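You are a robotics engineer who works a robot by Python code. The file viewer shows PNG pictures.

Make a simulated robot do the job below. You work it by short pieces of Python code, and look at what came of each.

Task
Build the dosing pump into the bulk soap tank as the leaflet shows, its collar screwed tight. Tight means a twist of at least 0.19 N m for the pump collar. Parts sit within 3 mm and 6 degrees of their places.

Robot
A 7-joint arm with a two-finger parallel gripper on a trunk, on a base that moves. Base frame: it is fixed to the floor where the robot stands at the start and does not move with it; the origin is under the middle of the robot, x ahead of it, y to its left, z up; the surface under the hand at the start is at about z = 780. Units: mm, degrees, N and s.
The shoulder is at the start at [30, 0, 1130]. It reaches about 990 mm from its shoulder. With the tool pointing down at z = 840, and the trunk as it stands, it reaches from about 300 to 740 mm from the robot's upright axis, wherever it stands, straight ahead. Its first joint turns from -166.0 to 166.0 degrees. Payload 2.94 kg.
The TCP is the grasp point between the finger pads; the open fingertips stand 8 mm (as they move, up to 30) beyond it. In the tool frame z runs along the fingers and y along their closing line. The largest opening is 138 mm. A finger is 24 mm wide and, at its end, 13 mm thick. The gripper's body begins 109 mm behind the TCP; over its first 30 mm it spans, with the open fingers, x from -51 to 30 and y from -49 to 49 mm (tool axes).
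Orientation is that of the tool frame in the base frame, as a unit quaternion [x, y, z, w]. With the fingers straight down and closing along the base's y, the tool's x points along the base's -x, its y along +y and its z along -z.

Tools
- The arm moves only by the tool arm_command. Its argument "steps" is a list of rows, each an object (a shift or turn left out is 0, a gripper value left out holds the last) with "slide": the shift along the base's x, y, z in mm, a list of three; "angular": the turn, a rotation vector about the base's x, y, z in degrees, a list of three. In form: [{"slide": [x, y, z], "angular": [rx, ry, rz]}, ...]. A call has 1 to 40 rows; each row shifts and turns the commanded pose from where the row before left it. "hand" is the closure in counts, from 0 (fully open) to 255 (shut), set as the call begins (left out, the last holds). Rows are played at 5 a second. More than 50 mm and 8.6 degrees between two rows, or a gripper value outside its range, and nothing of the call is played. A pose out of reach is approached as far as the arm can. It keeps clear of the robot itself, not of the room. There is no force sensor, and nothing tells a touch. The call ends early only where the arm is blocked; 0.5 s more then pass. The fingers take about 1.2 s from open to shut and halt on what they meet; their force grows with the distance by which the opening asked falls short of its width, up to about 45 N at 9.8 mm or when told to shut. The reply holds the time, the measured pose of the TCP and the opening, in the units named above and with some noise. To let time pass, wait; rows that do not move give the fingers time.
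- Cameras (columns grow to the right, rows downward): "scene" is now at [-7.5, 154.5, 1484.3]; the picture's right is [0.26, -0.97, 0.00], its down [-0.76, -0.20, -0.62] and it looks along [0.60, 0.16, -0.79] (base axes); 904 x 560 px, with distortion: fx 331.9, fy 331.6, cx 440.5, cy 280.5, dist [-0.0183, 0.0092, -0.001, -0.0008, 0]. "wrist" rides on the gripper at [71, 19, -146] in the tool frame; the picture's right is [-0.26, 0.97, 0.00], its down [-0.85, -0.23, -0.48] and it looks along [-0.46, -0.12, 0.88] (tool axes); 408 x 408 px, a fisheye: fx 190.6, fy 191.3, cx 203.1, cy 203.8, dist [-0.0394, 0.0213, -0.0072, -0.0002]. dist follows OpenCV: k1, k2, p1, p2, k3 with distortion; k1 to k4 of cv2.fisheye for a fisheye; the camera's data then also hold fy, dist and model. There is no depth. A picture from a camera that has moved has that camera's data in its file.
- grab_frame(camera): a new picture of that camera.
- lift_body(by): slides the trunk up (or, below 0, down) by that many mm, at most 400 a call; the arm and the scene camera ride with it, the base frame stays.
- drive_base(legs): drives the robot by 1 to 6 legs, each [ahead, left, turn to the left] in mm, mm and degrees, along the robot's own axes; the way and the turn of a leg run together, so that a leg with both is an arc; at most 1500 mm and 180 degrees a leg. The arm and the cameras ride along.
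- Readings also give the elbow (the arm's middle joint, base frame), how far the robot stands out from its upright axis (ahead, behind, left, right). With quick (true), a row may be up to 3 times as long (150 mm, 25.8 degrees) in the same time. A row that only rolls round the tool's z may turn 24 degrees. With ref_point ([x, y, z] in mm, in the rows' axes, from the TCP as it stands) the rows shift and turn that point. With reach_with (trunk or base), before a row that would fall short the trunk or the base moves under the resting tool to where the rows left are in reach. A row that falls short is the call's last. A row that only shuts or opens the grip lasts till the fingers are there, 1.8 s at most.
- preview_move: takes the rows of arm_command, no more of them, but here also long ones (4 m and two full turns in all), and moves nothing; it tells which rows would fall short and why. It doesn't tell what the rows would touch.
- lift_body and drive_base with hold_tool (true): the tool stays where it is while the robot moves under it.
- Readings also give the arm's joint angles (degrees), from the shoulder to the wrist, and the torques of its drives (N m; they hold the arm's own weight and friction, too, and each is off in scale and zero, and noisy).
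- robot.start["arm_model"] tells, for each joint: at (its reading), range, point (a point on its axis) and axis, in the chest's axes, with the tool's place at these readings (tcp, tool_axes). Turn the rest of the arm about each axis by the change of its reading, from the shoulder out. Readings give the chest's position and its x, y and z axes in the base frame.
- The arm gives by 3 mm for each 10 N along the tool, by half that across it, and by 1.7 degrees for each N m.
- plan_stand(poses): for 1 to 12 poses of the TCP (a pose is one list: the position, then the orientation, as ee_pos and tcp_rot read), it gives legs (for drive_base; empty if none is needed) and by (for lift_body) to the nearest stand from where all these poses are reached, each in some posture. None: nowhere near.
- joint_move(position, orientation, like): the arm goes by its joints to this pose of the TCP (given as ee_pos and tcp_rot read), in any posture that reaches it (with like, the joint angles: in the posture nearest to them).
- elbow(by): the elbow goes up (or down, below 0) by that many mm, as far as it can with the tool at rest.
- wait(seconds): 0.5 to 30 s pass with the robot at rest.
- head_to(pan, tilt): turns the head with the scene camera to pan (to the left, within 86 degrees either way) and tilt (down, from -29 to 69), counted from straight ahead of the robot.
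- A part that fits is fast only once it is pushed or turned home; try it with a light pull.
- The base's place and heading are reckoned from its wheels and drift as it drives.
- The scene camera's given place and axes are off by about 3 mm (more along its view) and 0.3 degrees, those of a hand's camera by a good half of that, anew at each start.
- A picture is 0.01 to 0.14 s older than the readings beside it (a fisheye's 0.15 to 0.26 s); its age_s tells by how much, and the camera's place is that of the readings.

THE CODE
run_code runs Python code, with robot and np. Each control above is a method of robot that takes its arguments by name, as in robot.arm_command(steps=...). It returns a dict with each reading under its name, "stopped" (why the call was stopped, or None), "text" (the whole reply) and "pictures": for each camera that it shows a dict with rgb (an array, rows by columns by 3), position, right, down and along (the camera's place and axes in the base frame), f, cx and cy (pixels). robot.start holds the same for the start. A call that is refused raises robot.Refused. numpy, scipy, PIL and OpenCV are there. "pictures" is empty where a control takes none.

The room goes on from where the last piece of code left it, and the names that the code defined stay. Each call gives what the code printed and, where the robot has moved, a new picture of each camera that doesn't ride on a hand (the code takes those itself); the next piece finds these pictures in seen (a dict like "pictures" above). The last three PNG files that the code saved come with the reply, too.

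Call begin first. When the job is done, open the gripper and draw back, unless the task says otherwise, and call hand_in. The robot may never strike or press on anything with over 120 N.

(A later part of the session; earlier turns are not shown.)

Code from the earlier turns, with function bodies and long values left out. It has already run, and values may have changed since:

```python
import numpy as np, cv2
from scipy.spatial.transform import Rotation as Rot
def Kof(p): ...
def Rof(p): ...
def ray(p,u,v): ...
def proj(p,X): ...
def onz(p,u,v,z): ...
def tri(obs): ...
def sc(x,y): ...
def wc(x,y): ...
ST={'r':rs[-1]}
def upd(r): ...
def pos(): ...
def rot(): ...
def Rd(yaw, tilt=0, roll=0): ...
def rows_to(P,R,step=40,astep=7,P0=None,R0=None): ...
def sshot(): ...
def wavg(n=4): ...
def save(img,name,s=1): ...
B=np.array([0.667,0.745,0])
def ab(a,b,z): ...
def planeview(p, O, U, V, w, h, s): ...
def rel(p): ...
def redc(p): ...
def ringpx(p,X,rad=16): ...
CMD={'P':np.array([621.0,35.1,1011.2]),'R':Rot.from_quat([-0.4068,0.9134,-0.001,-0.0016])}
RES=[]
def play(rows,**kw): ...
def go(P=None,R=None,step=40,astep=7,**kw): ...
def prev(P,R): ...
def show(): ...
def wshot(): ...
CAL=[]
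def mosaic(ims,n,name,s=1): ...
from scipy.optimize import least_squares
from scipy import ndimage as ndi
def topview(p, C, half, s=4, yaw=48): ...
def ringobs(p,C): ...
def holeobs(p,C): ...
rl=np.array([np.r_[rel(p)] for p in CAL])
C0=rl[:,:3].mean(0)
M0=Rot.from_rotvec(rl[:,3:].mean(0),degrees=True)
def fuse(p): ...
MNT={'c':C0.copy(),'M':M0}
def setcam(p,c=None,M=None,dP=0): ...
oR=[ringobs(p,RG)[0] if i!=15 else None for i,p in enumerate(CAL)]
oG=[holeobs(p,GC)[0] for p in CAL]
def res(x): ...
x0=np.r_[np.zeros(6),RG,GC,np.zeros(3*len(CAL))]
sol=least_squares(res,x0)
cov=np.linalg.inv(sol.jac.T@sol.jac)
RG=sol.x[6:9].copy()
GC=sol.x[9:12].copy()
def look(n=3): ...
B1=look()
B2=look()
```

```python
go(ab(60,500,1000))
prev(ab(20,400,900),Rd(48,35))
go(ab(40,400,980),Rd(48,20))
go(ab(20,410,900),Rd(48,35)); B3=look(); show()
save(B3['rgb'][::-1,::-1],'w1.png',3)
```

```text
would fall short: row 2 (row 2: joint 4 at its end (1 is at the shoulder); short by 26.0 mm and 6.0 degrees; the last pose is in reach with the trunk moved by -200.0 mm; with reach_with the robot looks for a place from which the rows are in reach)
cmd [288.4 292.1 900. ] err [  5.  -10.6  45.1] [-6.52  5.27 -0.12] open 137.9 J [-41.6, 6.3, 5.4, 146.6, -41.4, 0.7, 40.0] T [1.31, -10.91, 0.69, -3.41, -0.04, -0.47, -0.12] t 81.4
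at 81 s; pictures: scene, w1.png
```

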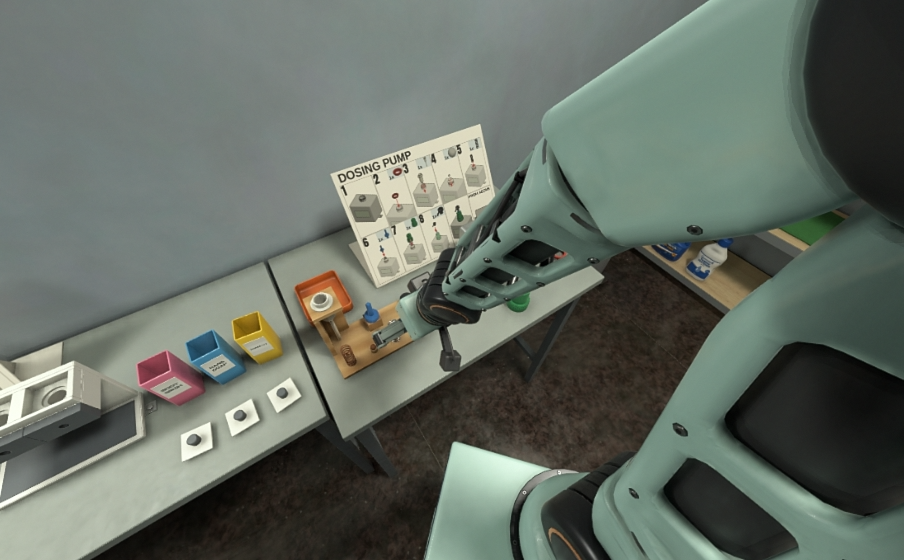

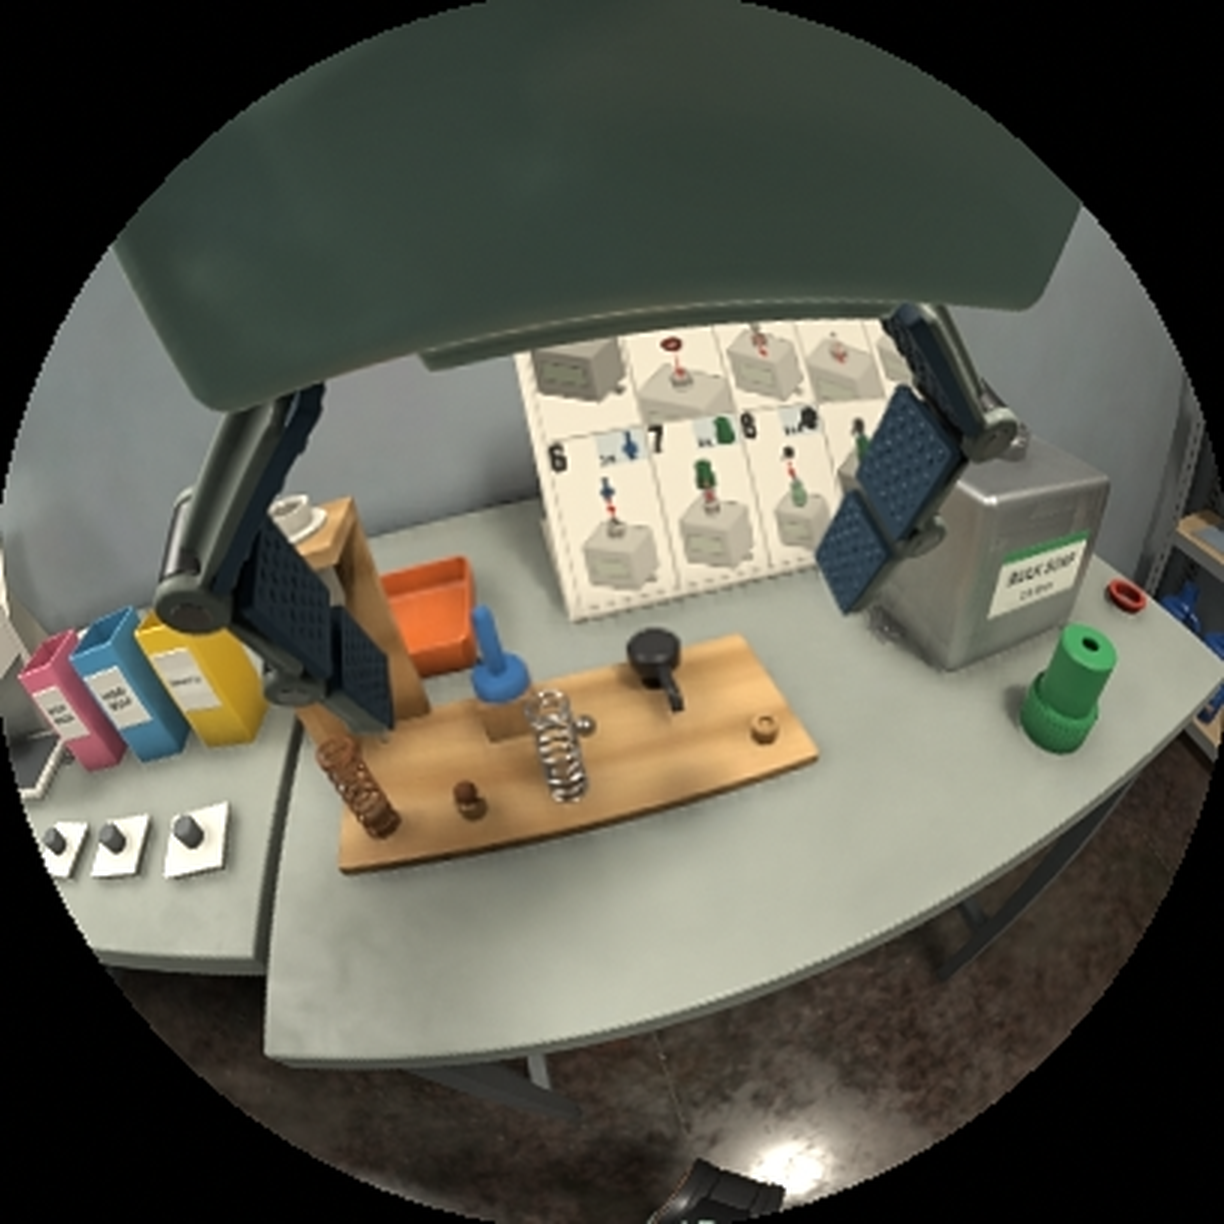

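```python
print(ST['r']['text'])
def go(P=None,R=None,step=40,astep=7,check=True,**kw):
    R=CMD['R'] if R is None else R; P=CMD['P'] if P is None else np.array(P,float)
    rows=rows_to(P,R,step,astep,CMD['P'],CMD['R'])
    if check:
        t=robot.preview_move(steps=rows if len(rows)<=40 else rows_to(P,R,40,7,CMD['P'],CMD['R']))['text']
        if 'every row is in reach' not in t: raise Exception(t)
    r=play(rows,**kw)
    RES.append(np.r_[CMD['P'],pos()-CMD['P'],(rot()*CMD['R'].inv()).as_rotvec(degrees=True)])
    if r.get('stopped'): raise Exception('stopped: '+str(r['stopped']))
    if np.linalg.norm(pos()-CMD['P'])>5: print('WARN off by',pos()-CMD['P'])
    return r
CMD['P']=pos(); CMD['R']=rot()
go(CMD['P']+[0,0,30]); show()
go(ab(60,480,1000),Rd(48)); show()
def resync(d=4):
    P=CMD['P'].copy(); e=[]; er=[]
    for dd in [(d,0,0),(-d,0,0),(0,d,0),(0,-d,0),(0,0,d),(0,0,-d),(d,d,0),(-d,-d,0),(d,-d,0),(-d,d,0),(0,0,d),(0,0,0)]:
        play(rows_to(P+dd,CMD['R'],40,7,CMD['P'],CMD['R'])); p=wshot()
        e.append(pos()-CMD['P']); e.append(p['gpos']-rot().apply(C0)-CMD['P']); er.append((rot()*CMD['R'].inv()).as_rotvec(degrees=True))
    e=np.array(e); print('resync',e.mean(0),e.std(0),np.mean(er,0),np.std(er,0)); return e.mean(0),np.mean(er,0)
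e,er=resync()
print(np.array(RES)[:24,3:].mean(0))
```

```text
clock: 81.4
ee_pos: [293.4, 281.5, 945.1]
tcp_rot: [-0.396, 0.889, 0.09, 0.212]
opening: 137.9
joint angles: [-41.6, 6.3, 5.4, 146.6, -41.4, 0.7, 40.0]
joint torques: [1.31, -10.91, 0.69, -3.41, -0.04, -0.47, -0.12]
elbow: [81.9, 52.0, 1485.1]
trunk travel left (down, up): [-350.0, 104.0]
robot x, y, heading: [-1.7, -1.9, -0.3]
stands out: [364.0, 283.0, 346.0, 283.0]
chest position: [-1.3, -0.1, 1130.6]
chest axes: [[1.0, 0.0, 0.0], [0.0, 1.0, 0.0], [0.0, 0.0, 1.0]]
head pan, tilt: [15.1, 51.9]
cmd [293.4 281.5 975.1] err [ 1.2 -2.1  0.1] [ 0.07 -0.09 -0.11] open 137.9 J [-1.8, 0.9, 45.1, 145.4, -4.7, 7.3, 3.3] T [0.78, -7.02, 0.56, -4.24, -0.09, -0.68, -0.02] t 82.6
cmd [ 364.9  317.6 1000. ] err [-0.7 -0.9  0.1] [-0.2   0.16  0.05] open 137.9 J [-12.6, 25.2, 38.5, 105.8, -18.7, 55.7, 11.2] T [1.22, -16.5, 3.67, -4.41, -0.1, -0.03, -0.1] t 83.9
resync [ 0.098 -0.797  0.25 ] [0.779 0.748 0.854] [ 0.011 -0.142  0.054] [0.038 0.101 0.036]
[-0.13   0.038 -0.129 -0.207 -0.163  0.01 ]
at 91 s; pictures: scene
```

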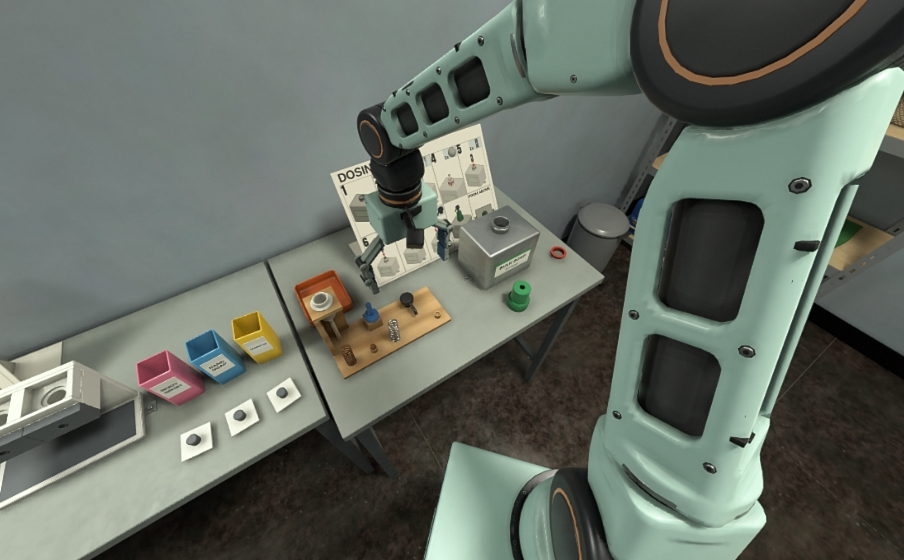

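```python
CMD['P']=CMD['P']+e; CMD['R']=Rot.from_rotvec(er,degrees=True)*CMD['R']
go(ab(200,480,1020),Rd(48))
NK=np.array([610.,171.,938.])
NV=[]
for yaw in (48,138,90,0,-42):
    go((NK[0],NK[1],975),Rd(yaw)); NV.append(look()); show()
go((NK[0],NK[1],1000),Rd(48))
go((NK[0]-25*B[0],NK[1]-25*B[1],975),Rd(48,35)); NV.append(look()); show()
go((NK[0],NK[1],1010),Rd(48))
def crop(p,X,half=40,s=6,circles=(),pts=(),flip=True):
    u,v=proj(p,X); u=int(round(u)); v=int(round(v))
    M=np.array([[s,0,-(u-half)*s+(s-1)/2],[0,s,-(v-half)*s+(s-1)/2]],float)
    im=cv2.warpAffine(p['rgb'],M,(2*half*s,2*half*s),flags=cv2.INTER_CUBIC)
    for c in circles:
        C,r=c[0],c[1]; col=c[2] if len(c)>2 else (255,0,255)
        t=np.linspace(0,2*np.pi,48,endpoint=False); uv=proj(p,np.array(C)+r*np.stack([np.cos(t),np.sin(t),0*t],1))
        for q in uv@M[:,:2].T+M[:,2]: cv2.circle(im,(int(round(q[0])),int(round(q[1]))),1,col,-1)
    for X in pts:
        q=M@np.r_[proj(p,X),1]; cv2.drawMarker(im,(int(round(q[0])),int(round(q[1]))),(0,255,255),cv2.MARKER_CROSS,12,1)
    return np.ascontiguousarray(im[::-1,::-1]) if flip else im
mosaic([crop(p,NK,40,6) for p in NV],3,'m.png')
```

```text
cmd [610. 171. 975.] err [ 2.6  0.4 -1.3] [ 0.01  0.26 -0.35] open 137.9 J [1.0, 47.7, 30.6, 70.6, -23.7, 68.0, -17.6] T [1.18, -24.61, 4.51, -5.35, -0.03, 0.11, -0.14] t 93.9
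cmd [610. 171. 975.] err [ 1.5 -0.9 -0.5] [-0.11  0.04 -0.2 ] open 137.9 J [9.3, 52.7, 48.0, 71.4, -38.6, 72.1, -99.3] T [1.24, -24.89, 6.79, -4.14, -0.05, 0.05, -0.02] t 97.3
cmd [610. 171. 975.] err [ 1.5 -1.1 -0.2] [-0.08  0.24 -0.49] open 137.9 J [5.5, 49.9, 39.5, 71.3, -31.3, 69.6, -55.0] T [1.39, -24.55, 5.74, -4.64, -0.07, 0.07, -0.09] t 99.6
cmd [610. 171. 975.] err [-0.1  0.1 -0.2] [ 0.34  0.23 -0.23] open 137.9 J [-3.9, 45.5, 21.3, 71.4, -16.1, 65.9, 26.2] T [1.17, -25.03, 3.56, -4.96, -0.01, 0.07, -0.15] t 103.1
cmd [610. 171. 975.] err [-0.4  0.1 -0. ] [ 0.43 -0.16 -0.31] open 137.9 J [-9.4, 44.1, 11.6, 72.0, -8.5, 64.5, 63.8] T [1.38, -25.2, 2.2, -5.21, 0.0, 0.09, -0.11] t 105.4
cmd [593.3 152.4 975. ] err [-1.2  1.  -1. ] [ 0.21  0.33 -0.02] open 137.9 J [34.2, 38.1, 50.0, 109.4, -12.5, 18.0, -34.5] T [1.09, -17.41, 6.66, -4.53, 0.13, -0.58, -0.08] t 110.2
at 112 s; pictures: scene, m.png
```

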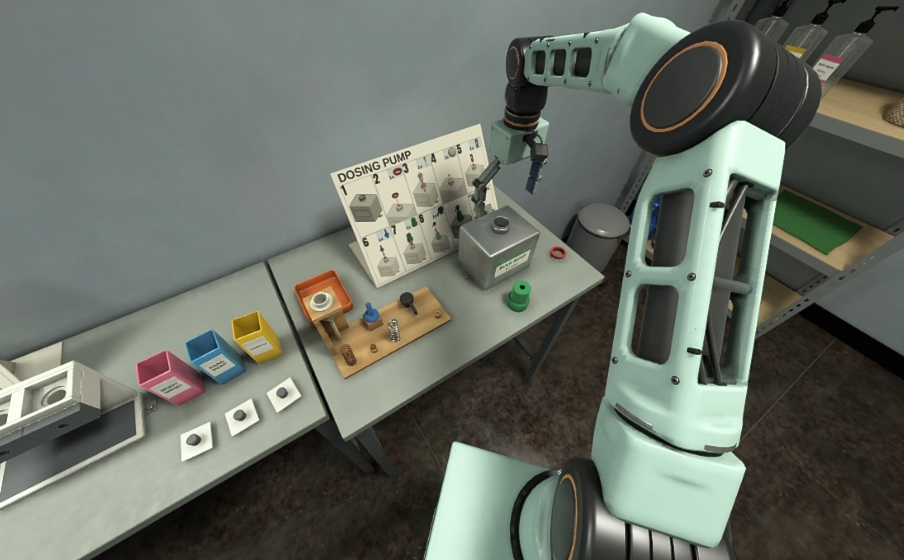

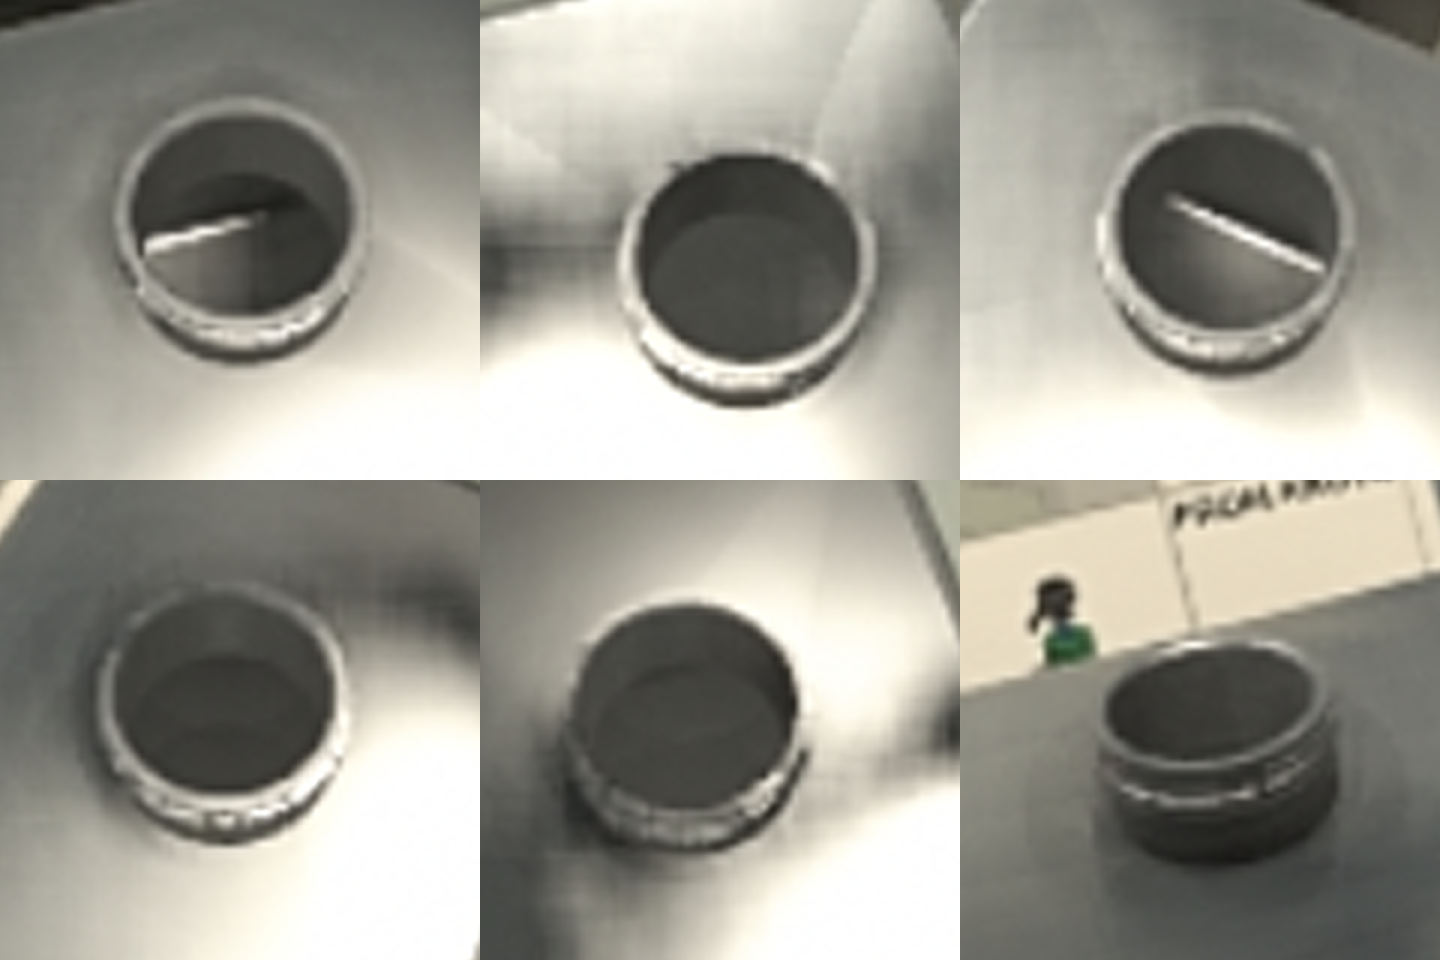

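```python
def samp(img,uv): return ndi.map_coordinates(img,[uv[...,1],uv[...,0]],order=3,mode='nearest')
def gray(p): return p['rgb'].astype(float).mean(2)
def edgepts(p,C,r,w=3,sign=1,fn=gray,ang=None,n=72,minc=3):
    # radial search in the horizontal plane for an edge; sign=+1: brighter outward
    g=fn(p); t=np.linspace(0,2*np.pi,n,endpoint=False) if ang is None else np.radians(ang); rr=np.arange(r-w,r+w+.01,0.1)
    D=np.stack([np.cos(t),np.sin(t),0*t],1); X=np.array(C)+rr[None,:,None]*D[:,None,:]
    uv=proj(p,X); v=samp(g,uv); d=sign*ndi.gaussian_filter1d(v,3,axis=1,order=1)*10
    k=d.argmax(1); ok=(k>2)&(k<len(rr)-3)&(d.max(1)>minc)
    return uv[np.arange(len(t)),k][ok]
def backz(p,uv,z): return np.array([onz(p,u,v,z) for u,v in uv])
def fitcirc(views,pts,C,r,fixz=False,fixr=False):
    rays=[np.array([ray(p,u,v) for u,v in uv]) for p,uv in zip(views,pts)]
    def f(x):
        o=[]
        z=C[2] if fixz else x[2]; rr=r if fixr else x[3]
        for p,d in zip(views,rays):
            if len(d)==0: continue
            X=p['position']+d*((z-p['position'][2])/d[:,2])[:,None]; o.append(np.hypot(X[:,0]-x[0],X[:,1]-x[1])-rr)
        return np.concatenate(o)
    s=least_squares(f,np.r_[C,r],loss='soft_l1',f_scale=0.3)
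    return np.r_[s.x[:2],C[2] if fixz else s.x[2]],(r if fixr else s.x[3]),np.median(np.abs(s.fun))
def circ(views,C,r,ws=(4,2,1.5),fixz=False,fixr=False,**kw):
    C=np.array(C,float)
    for w in ws:
        pts=[edgepts(p,C,r,w,**kw) for p in views]; C,r,e=fitcirc(views,pts,C,r,fixz,fixr)
    return C,r,e
C,r,e=circ(NV,NK,19,ws=(6,3,2,1.5)); print(C,r,e)
for p in NV: print(circ([p],C,r,ws=(1.5,),fixz=True))
NK=C; rNK=r
mosaic([crop(p,NK,40,6,circles=[(NK,r),(NK,22,(0,255,0)),(NK-[0,0,22],22,(0,255,255))]) for p in NV],3,'m.png')
```

```text
[615.835 172.063 937.133] 19.074341790458714 0.30444680261986257
(array([614.954, 172.6  , 937.133]), np.float64(19.094713720158182), np.float64(0.12923778073079717))
(array([615.859, 171.74 , 937.133]), np.float64(19.224749317283194), np.float64(0.16017593167664046))
(array([616.135, 172.03 , 937.133]), np.float64(19.21905829059193), np.float64(0.15310512469416082))
(array([615.688, 172.039, 937.133]), np.float64(19.050253891330186), np.float64(0.16272648687676217))
(array([616.273, 171.955, 937.133]), np.float64(19.240187170024797), np.float64(0.15721360604808687))
(array([616.019, 172.299, 937.133]), np.float64(18.447786174592558), np.float64(0.2049492357210081))
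at 112 s; pictures: m.png
```

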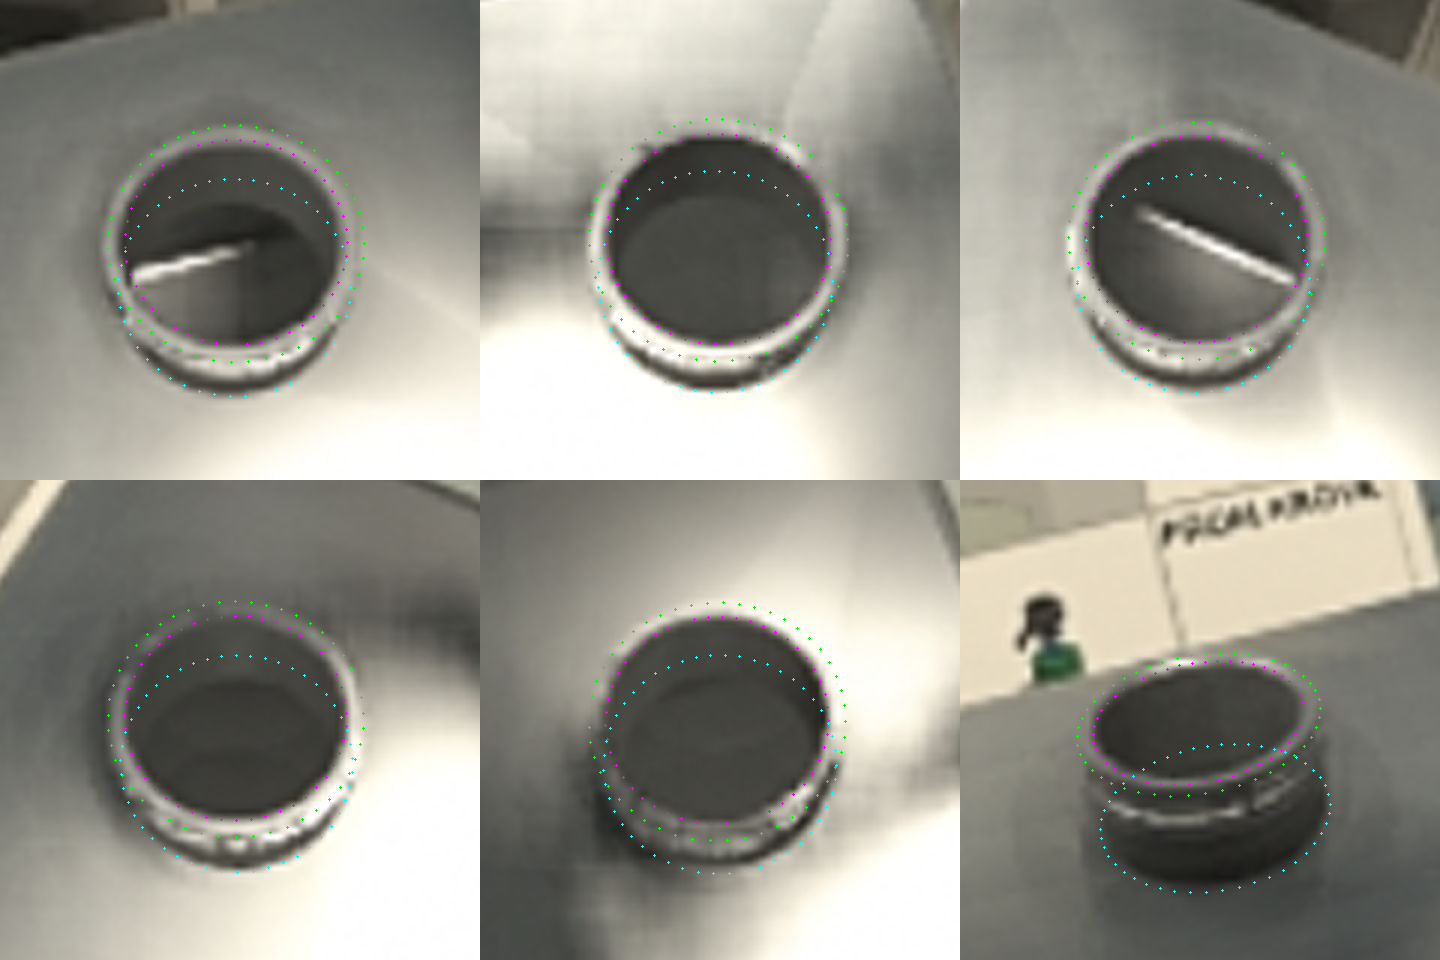

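```python
go(ab(500,440,1000),Rd(48))
FV=[]
for h in (0,100,165,205,235,255):
    go(hand=h); upd(robot.wait(seconds=1.0)); p=look(); p['w']=ST['r']['opening']; FV.append(p); print(h,p['w'])
def tipz(w): 
    th=np.arcsin(w/200-0.061); return 30-100*(1-np.cos(th))
def T2B(p,X): return p['fP']+p['fR'].apply(X)
def B2T(p,X): return p['fR'].inv().apply(np.array(X)-p['fP'])
ims=[]
for p in FV:
    w=p['w']; tz=tipz(w)
    ims.append(crop(p,T2B(p,[0,0,5]),90 if w>60 else 45,3 if w>60 else 6,pts=[T2B(p,[sx*12,sy*w/2,tz]) for sx in(-1,1) for sy in (-1,1)]+[T2B(p,[0,0,0])]))
mosaic(ims,3,'m.png')
```

```text
0 137.9
100 84.4
165 48.3
205 27.0
235 10.6
255 0.0
at 126 s; pictures: scene, m.png
```

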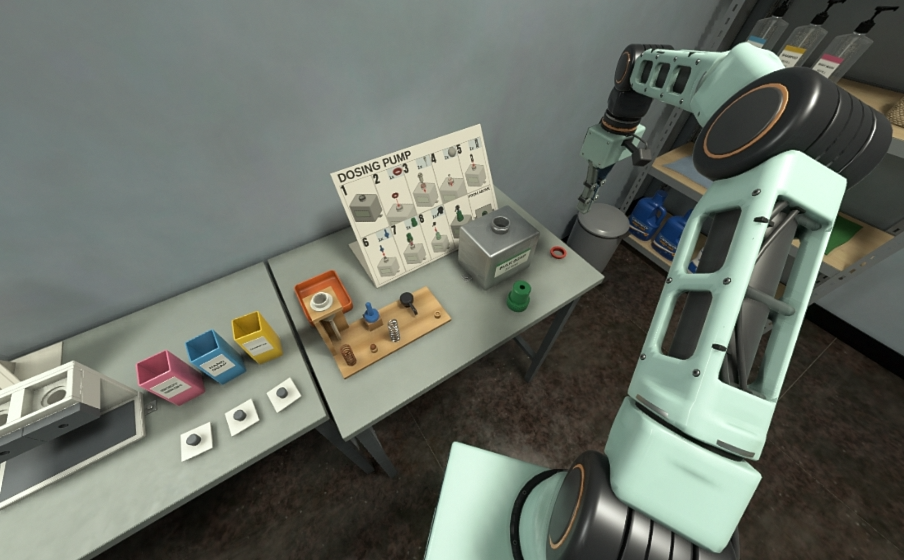

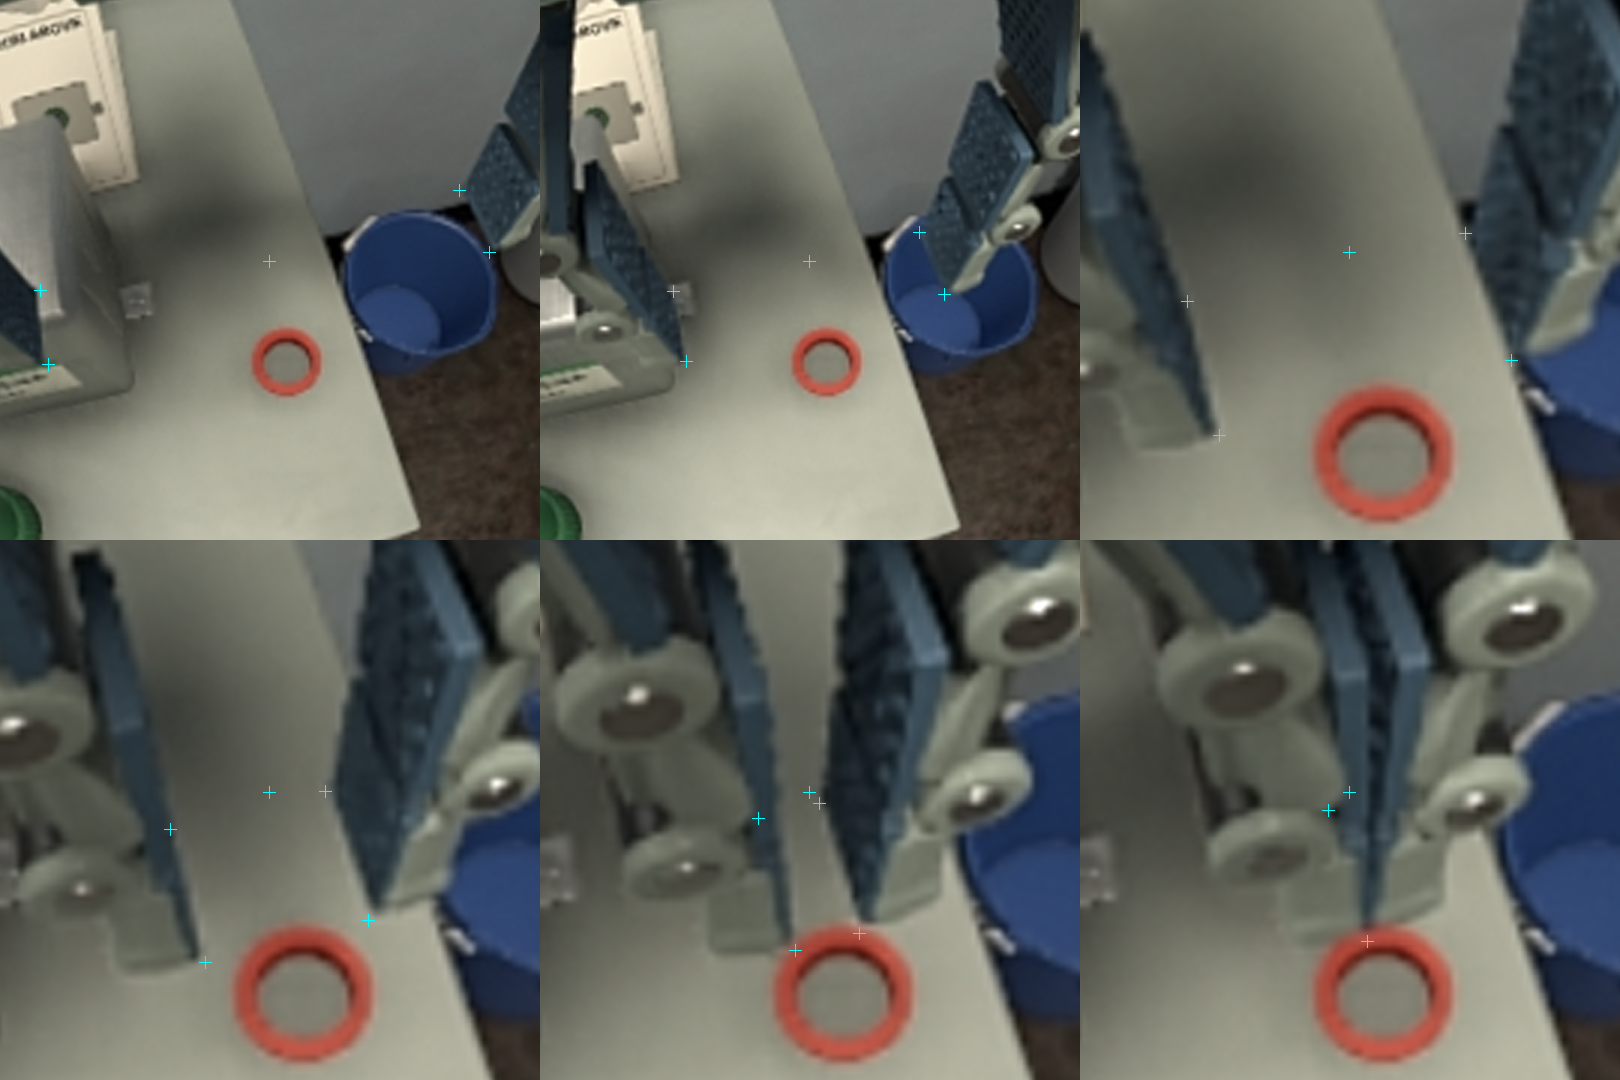

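```python
def H(w): return int(round(255*(1-w/138.)))
go((RG[0],RG[1],960),Rd(48),hand=H(70))
RV=[]
go((RG[0],RG[1],850),Rd(48)); RV.append(look()); show()
go((RG[0],RG[1],850),Rd(100)); RV.append(look()); show()
go((RG[0],RG[1],850),Rd(-20)); RV.append(look()); show()
go((RG[0],RG[1],850),Rd(48)); RV.append(look()); show()
mosaic([crop(p,RG,36,8) for p in RV],2,'m.png')
```

```text
cmd [700.5   0.2 850. ] err [ 1.3 -0.2 -2.6] [ 0.27  0.24 -0.2 ] open 70.2 J [10.6, 68.4, 26.0, 49.8, -26.0, 66.4, -37.2] T [1.02, -28.78, 4.1, -4.79, -0.01, 0.01, -0.08] t 128.7
cmd [700.5   0.2 850. ] err [-0.5 -0.3  0.8] [ 0.06  0.25 -0.51] open 69.8 J [13.3, 69.5, 33.2, 50.2, -33.5, 68.1, -85.8] T [1.34, -29.04, 4.8, -4.44, -0.02, 0.07, -0.08] t 131.2
cmd [700.5   0.2 850. ] err [-0.6  1.2 -0.6] [ 0.36  0.05 -0.28] open 69.8 J [6.4, 66.4, 15.0, 51.0, -14.9, 64.1, 26.7] T [1.2, -29.1, 3.01, -5.18, -0.05, 0.07, -0.15] t 135.6
cmd [700.5   0.2 850. ] err [-0.8 -0.2 -1.6] [ 0.27  0.24 -0.35] open 69.9 J [10.5, 68.1, 25.6, 50.5, -25.8, 66.1, -36.9] T [1.31, -29.2, 4.02, -4.82, -0.02, 0.07, -0.06] t 138.4
at 138 s; pictures: scene, m.png
```

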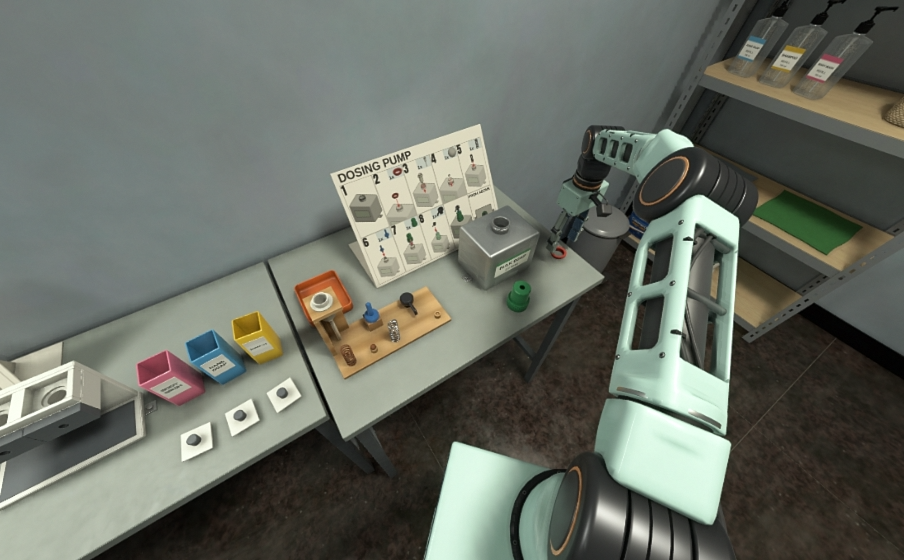

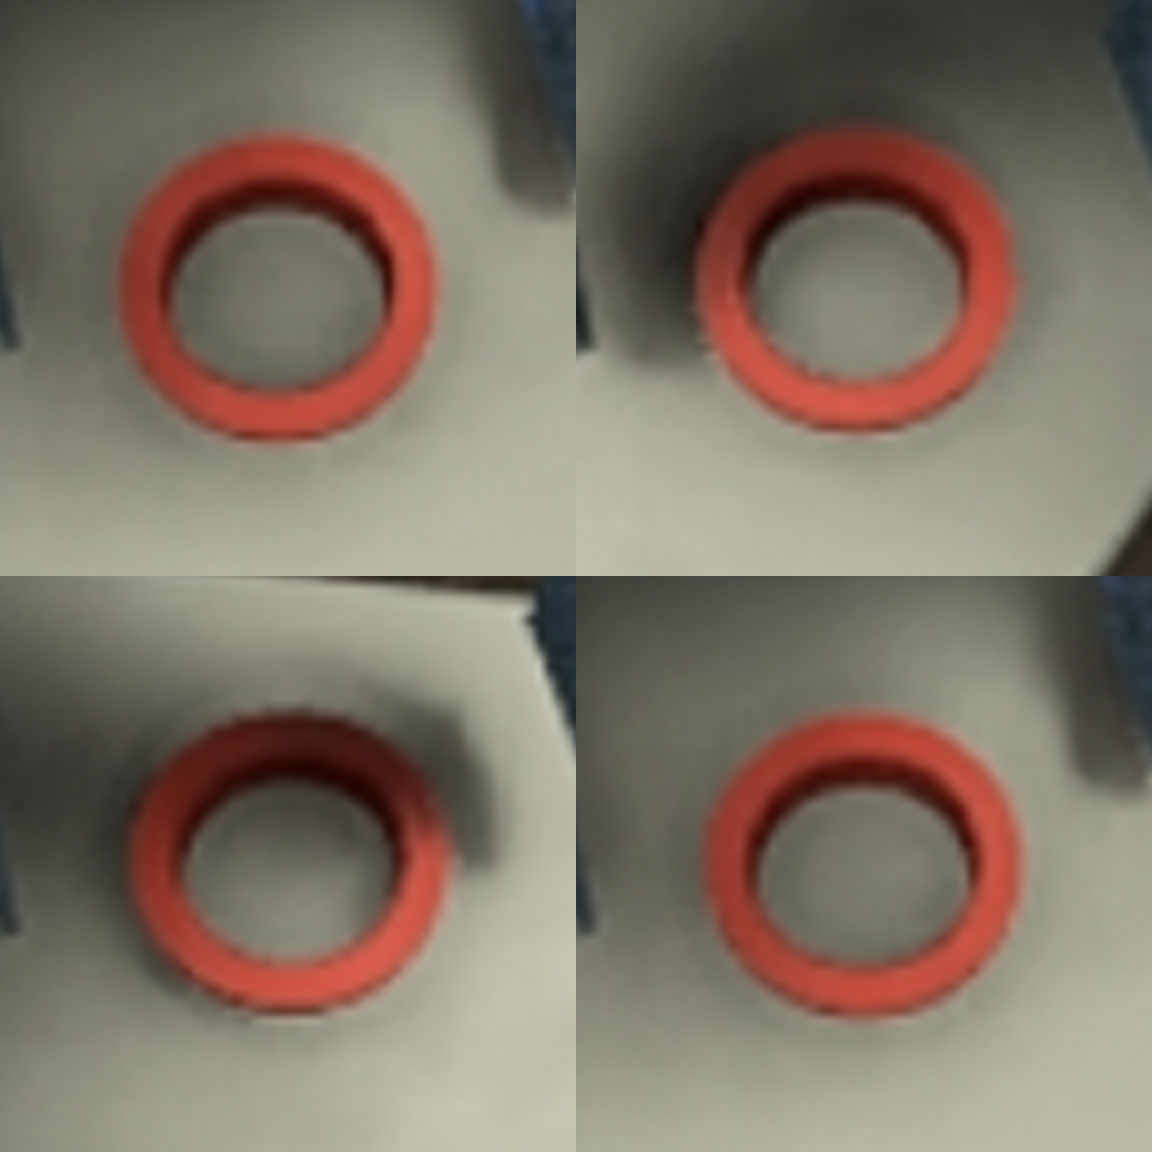

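```python
go(RG*[1,1,0]+[0,0,880])
go(RG*[1,1,0]-25*B+[0,0,860],Rd(48,30)); 
go(RG*[1,1,0]-25*B+[0,0,835],Rd(48,55)); RS=look(); show()
save(RS['rgb'][::-1,::-1],'w1.png',2.5)
save(crop(RS,RG,36,12),'m.png')
```

```text
cmd [683.8 -18.4 835. ] err [-1.5 -0.1 -1.3] [-0.02  0.68  0.03] open 69.7 J [58.6, 83.5, 61.4, 88.8, -18.6, 19.8, -74.5] T [1.19, -23.03, 12.39, -0.2, 0.35, -0.26, -0.05] t 142.4
at 142 s; pictures: scene, w1.png, m.png
```

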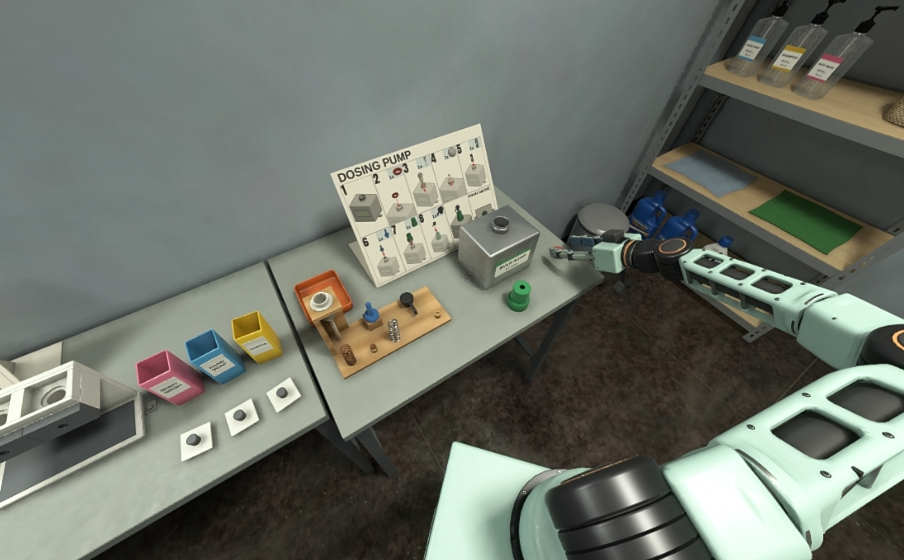

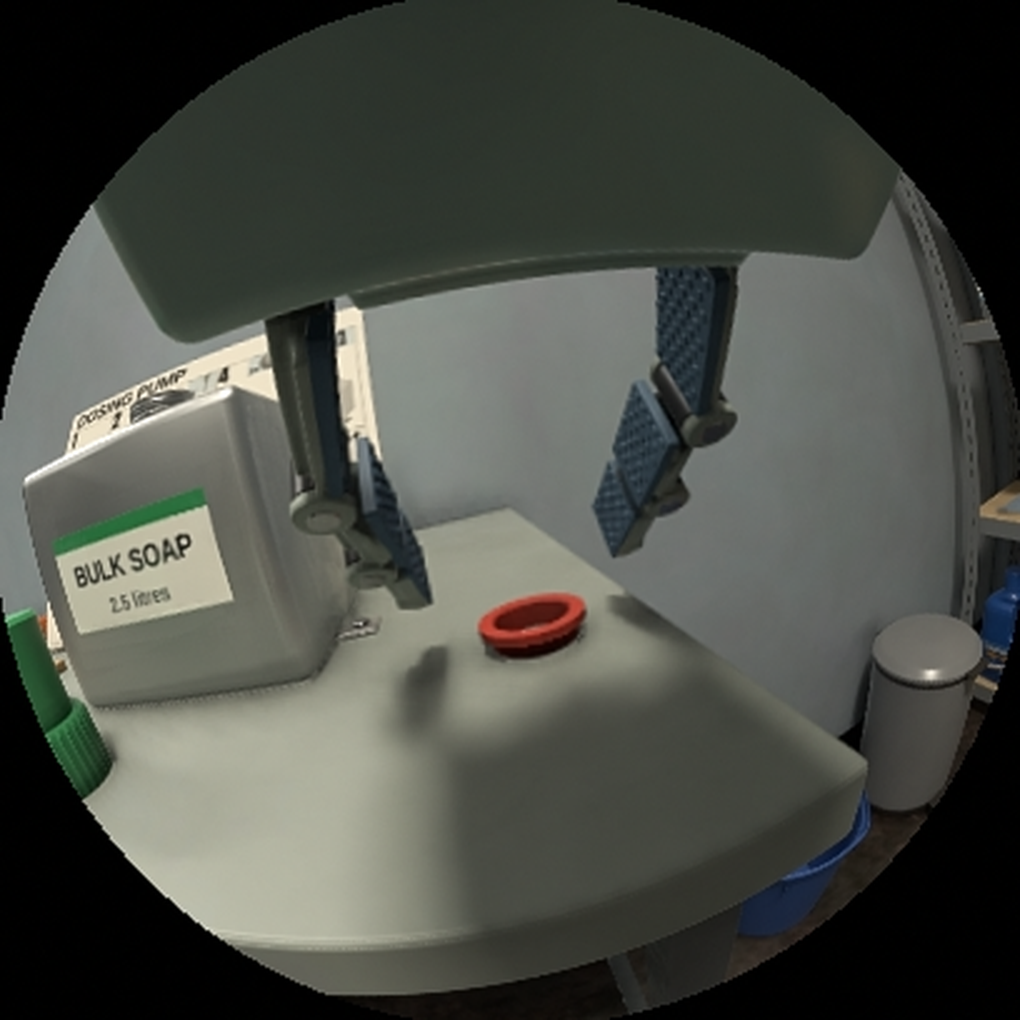

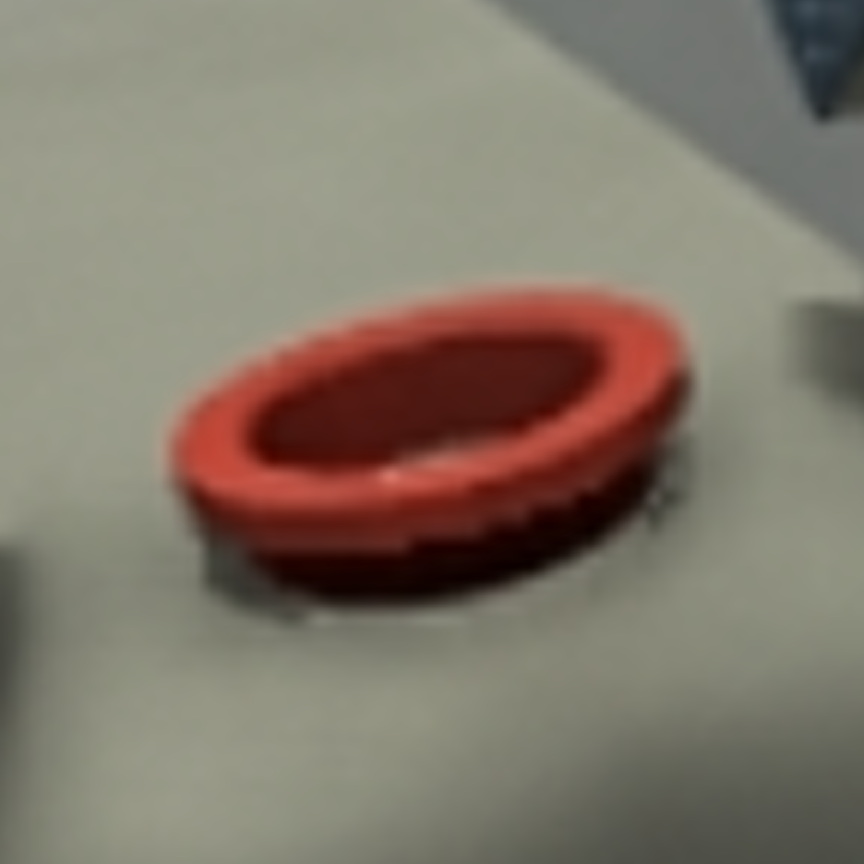

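```python
go(RG*[1,1,0]-25*B+[0,0,860],Rd(48,30)); go(RG*[1,1,0]+[0,0,880],Rd(48)); show()
def redch(p): return p['rgb'][...,0].astype(float)
def redness(p): im=p['rgb'].astype(float); return im[...,0]-im[...,1]
# inner top edge: far half (bright flange vs dark wall)
def farang(p,C,span=70,near=False):
    d=np.array(C)[:2]-p['position'][:2]; a=np.degrees(np.arctan2(d[1],d[0]))+(180 if near else 0); return a+np.linspace(-span,span,30)
views=RV+[RS]; C=np.array([700.5,0.2,790.]); r=16
for w in (3,2,1.5):
    pts=[np.r_[edgepts(p,C,r,w,1,redch,farang(p,C,80)),edgepts(p,C,r,w,1,redness,farang(p,C,60,True))] if p is not RS else edgepts(p,C,r,w,1,redch) for p in views]
    C,r,e=fitcirc(views,pts,C,r)
print(C,r,e); RT=C
ro=22.5
for w in (2,1.5):
    pts=[edgepts(p,C,ro,w,-1,redness,farang(p,C,100)) for p in views]; C2,ro,e=fitcirc(views,pts,C,ro,fixz=True)
print(C2,ro,e)
mosaic([crop(p,RG,30,12,circles=[(RT,r),(RT,ro,(0,255,0)),(RT-[0,0,4],ro,(0,255,255)),(RT-[0,0,11],18.5,(255,255,0))]) for p in (RS,RV[0])],2,'m.png')
```

```text
cmd [700.5   0.2 880. ] err [-0.4 -0.1 -0.3] [ 0.07  0.41 -0.35] open 69.9 J [10.3, 65.7, 25.7, 49.7, -25.0, 69.3, -37.3] T [1.3, -29.52, 3.73, -4.53, -0.03, 0.02, -0.08] t 145.0
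[700.066  -0.018 791.893] 15.640030880630771 0.3414721184571139
[699.908   0.128 791.893] 22.566525743427523 0.34370304779307226
at 145 s; pictures: scene, m.png
```

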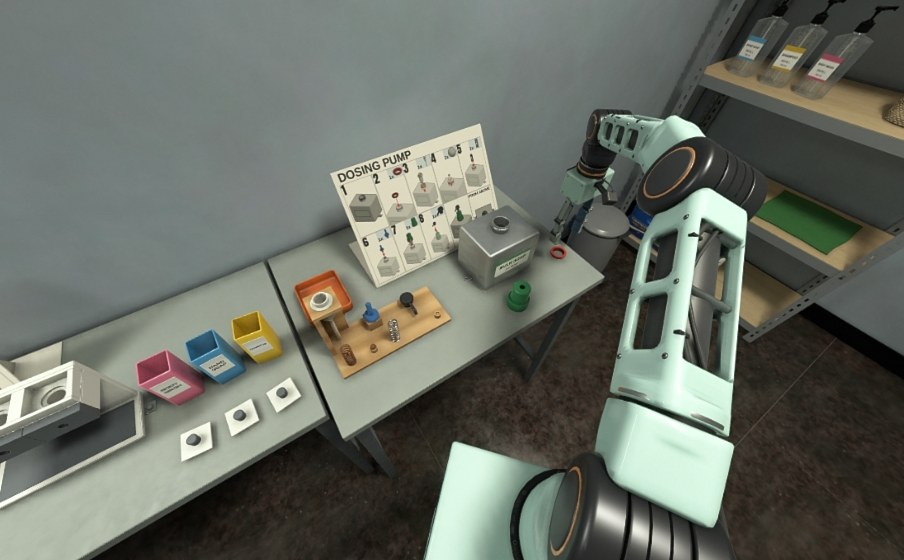

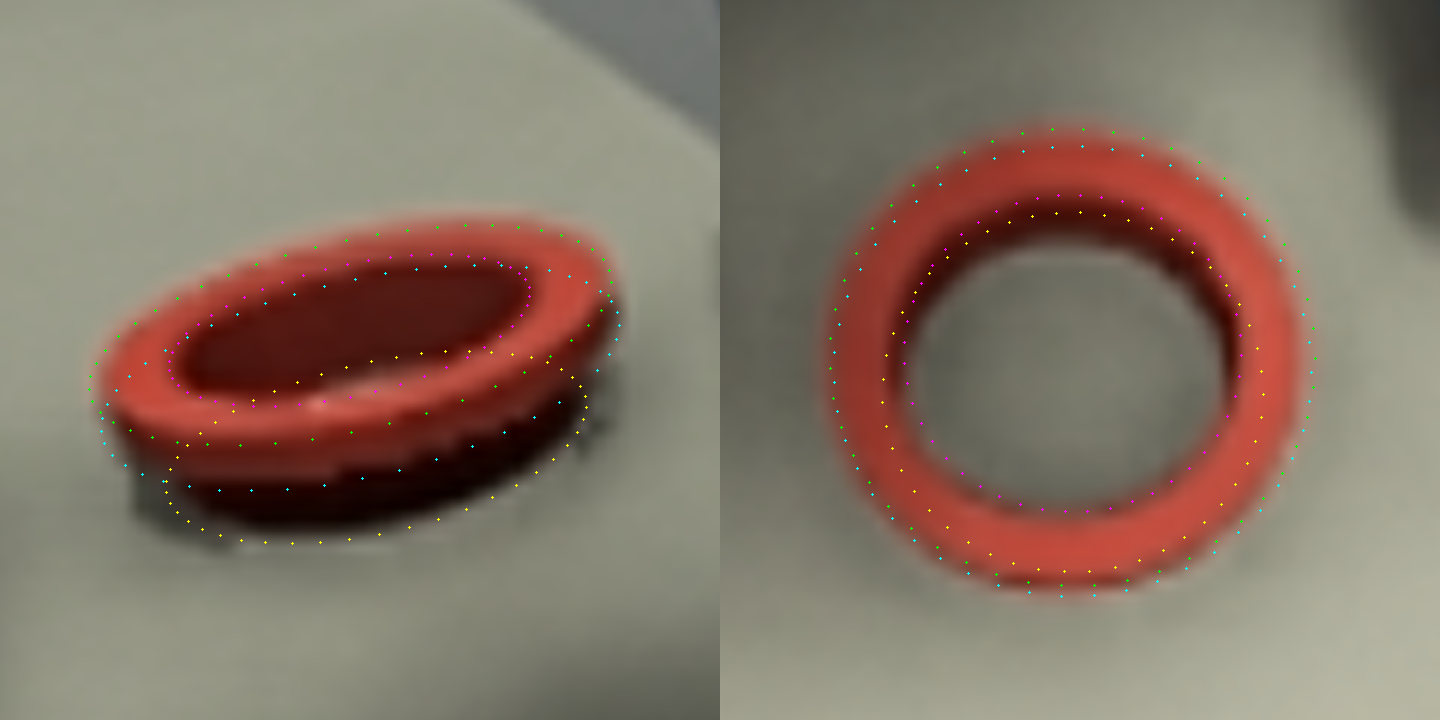

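```python
AM=robot.start['arm_model']
def fk(J):
    pts=np.array(AM['point'],float); ax=np.array(AM['axis'],float); ax/=np.linalg.norm(ax,axis=1)[:,None]; tcp=np.array(AM['tcp'],float); Rt=Rot.identity()
    for i in range(7):
        R=Rot.from_rotvec(ax[i]*(J[i]-AM['at'][i]),degrees=True); o=pts[i].copy()
        pts[i+1:]=R.apply(pts[i+1:]-o)+o if i<6 else pts[i+1:]; 
        if i<6: ax[i+1:]=R.apply(ax[i+1:])
        tcp=R.apply(tcp-o)+o; Rt=R*Rt
    return tcp,pts,ax,Rt
def jac(J):
    tcp,pts,ax,_=fk(J); return np.cross(ax,(tcp-pts)/1000),ax
def torq(n=2):
    T=[ST['r']['joint torques']]
    for i in range(n-1): T.append(upd(robot.wait(seconds=0.5))['joint torques'])
    return np.mean(T,0)
SIG=np.array([.25,.25,.2,.2,.05,.05,.03])
def force(dT):
    Jv,Jw=jac(ST['r']['joint angles']); F=np.linalg.lstsq(Jv[:6]/SIG[:6,None],-dT[:6]/SIG[:6],rcond=None)[0]; return F
def probe(zend,dz=0.7,Fmax=4,T0=None,verbose=True,n=2,lat=None):
    out=[]
    if T0 is None: T0=torq(3)
    while CMD['P'][2]>zend+1e-6:
        go(CMD['P']-[0,0,min(dz,CMD['P'][2]-zend)],check=False); T=torq(n); F=force(T-T0); out.append((CMD['P'][2],*F))
        if verbose: print('z %.1f meas %.1f'%(CMD['P'][2],pos()[2]),'F',F.round(1),'dT',(T-T0).round(2),'w',ST['r']['opening'])
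        if F[2]>Fmax or (lat and np.hypot(F[0],F[1])>lat): break
    return np.array(out)
go((700.0,0.0,840),hand=H(56)); go((700,0,820)); go((700,0,816)); show()
p=look(); save(crop(p,RT,45,10,circles=[(RT,22.4)]),'m.png')
o=probe(806)
print(tipz(56))
```

```text
cmd [700.   0. 816.] err [ 1.2  0.1 -1.3] [ 0.07  0.41 -0.35] open 55.7 J [9.7, 71.1, 24.2, 49.6, -25.6, 63.9, -37.0] T [1.14, -29.84, 3.73, -4.63, -0.07, -0.02, -0.1] t 146.8
z 815.3 meas 814.1 F [-0.1 -0.   0.2] dT [-0.17  0.08 -0.07  0.08  0.   -0.03 -0.03] w 55.4
z 814.6 meas 814.1 F [ 0.1 -0.   0.1] dT [-0.1  -0.   -0.    0.21  0.    0.01 -0.01] w 55.4
z 813.9 meas 812.9 F [-0.2  0.   0.7] dT [-0.12  0.45 -0.25  0.01  0.   -0.04 -0.03] w 55.4
z 813.2 meas 810.7 F [-0. -0.  0.] dT [ 0.05 -0.13 -0.06  0.21  0.02 -0.02 -0.03] w 55.4
z 812.5 meas 810.7 F [ 0.  -0.1 -0.1] dT [-0.04 -0.03  0.03 -0.01  0.05 -0.   -0.04] w 55.4
z 811.8 meas 809.7 F [-0.  -0.   0.2] dT [-0.09  0.06 -0.09  0.12  0.01 -0.01  0.  ] w 55.4
z 811.1 meas 809.7 F [ 0.  -0.   0.1] dT [-0.02  0.02 -0.13  0.06  0.02  0.   -0.01] w 55.4
z 810.4 meas 809.9 F [-0.1 -0.  -0. ] dT [-0.09 -0.08 -0.07 -0.01  0.01 -0.03 -0.01] w 55.4
z 809.7 meas 809.8 F [-0.5 -0.   2.4] dT [-0.07  1.33 -0.43  0.54  0.   -0.15  0.  ] w 55.4
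z 809.0 meas 809.6 F [-0.6 -0.1  4.8] dT [-0.15  3.28 -0.47  0.8   0.02 -0.15  0.02] w 55.4
27.572485875886137
at 157 s; pictures: scene, m.png
```

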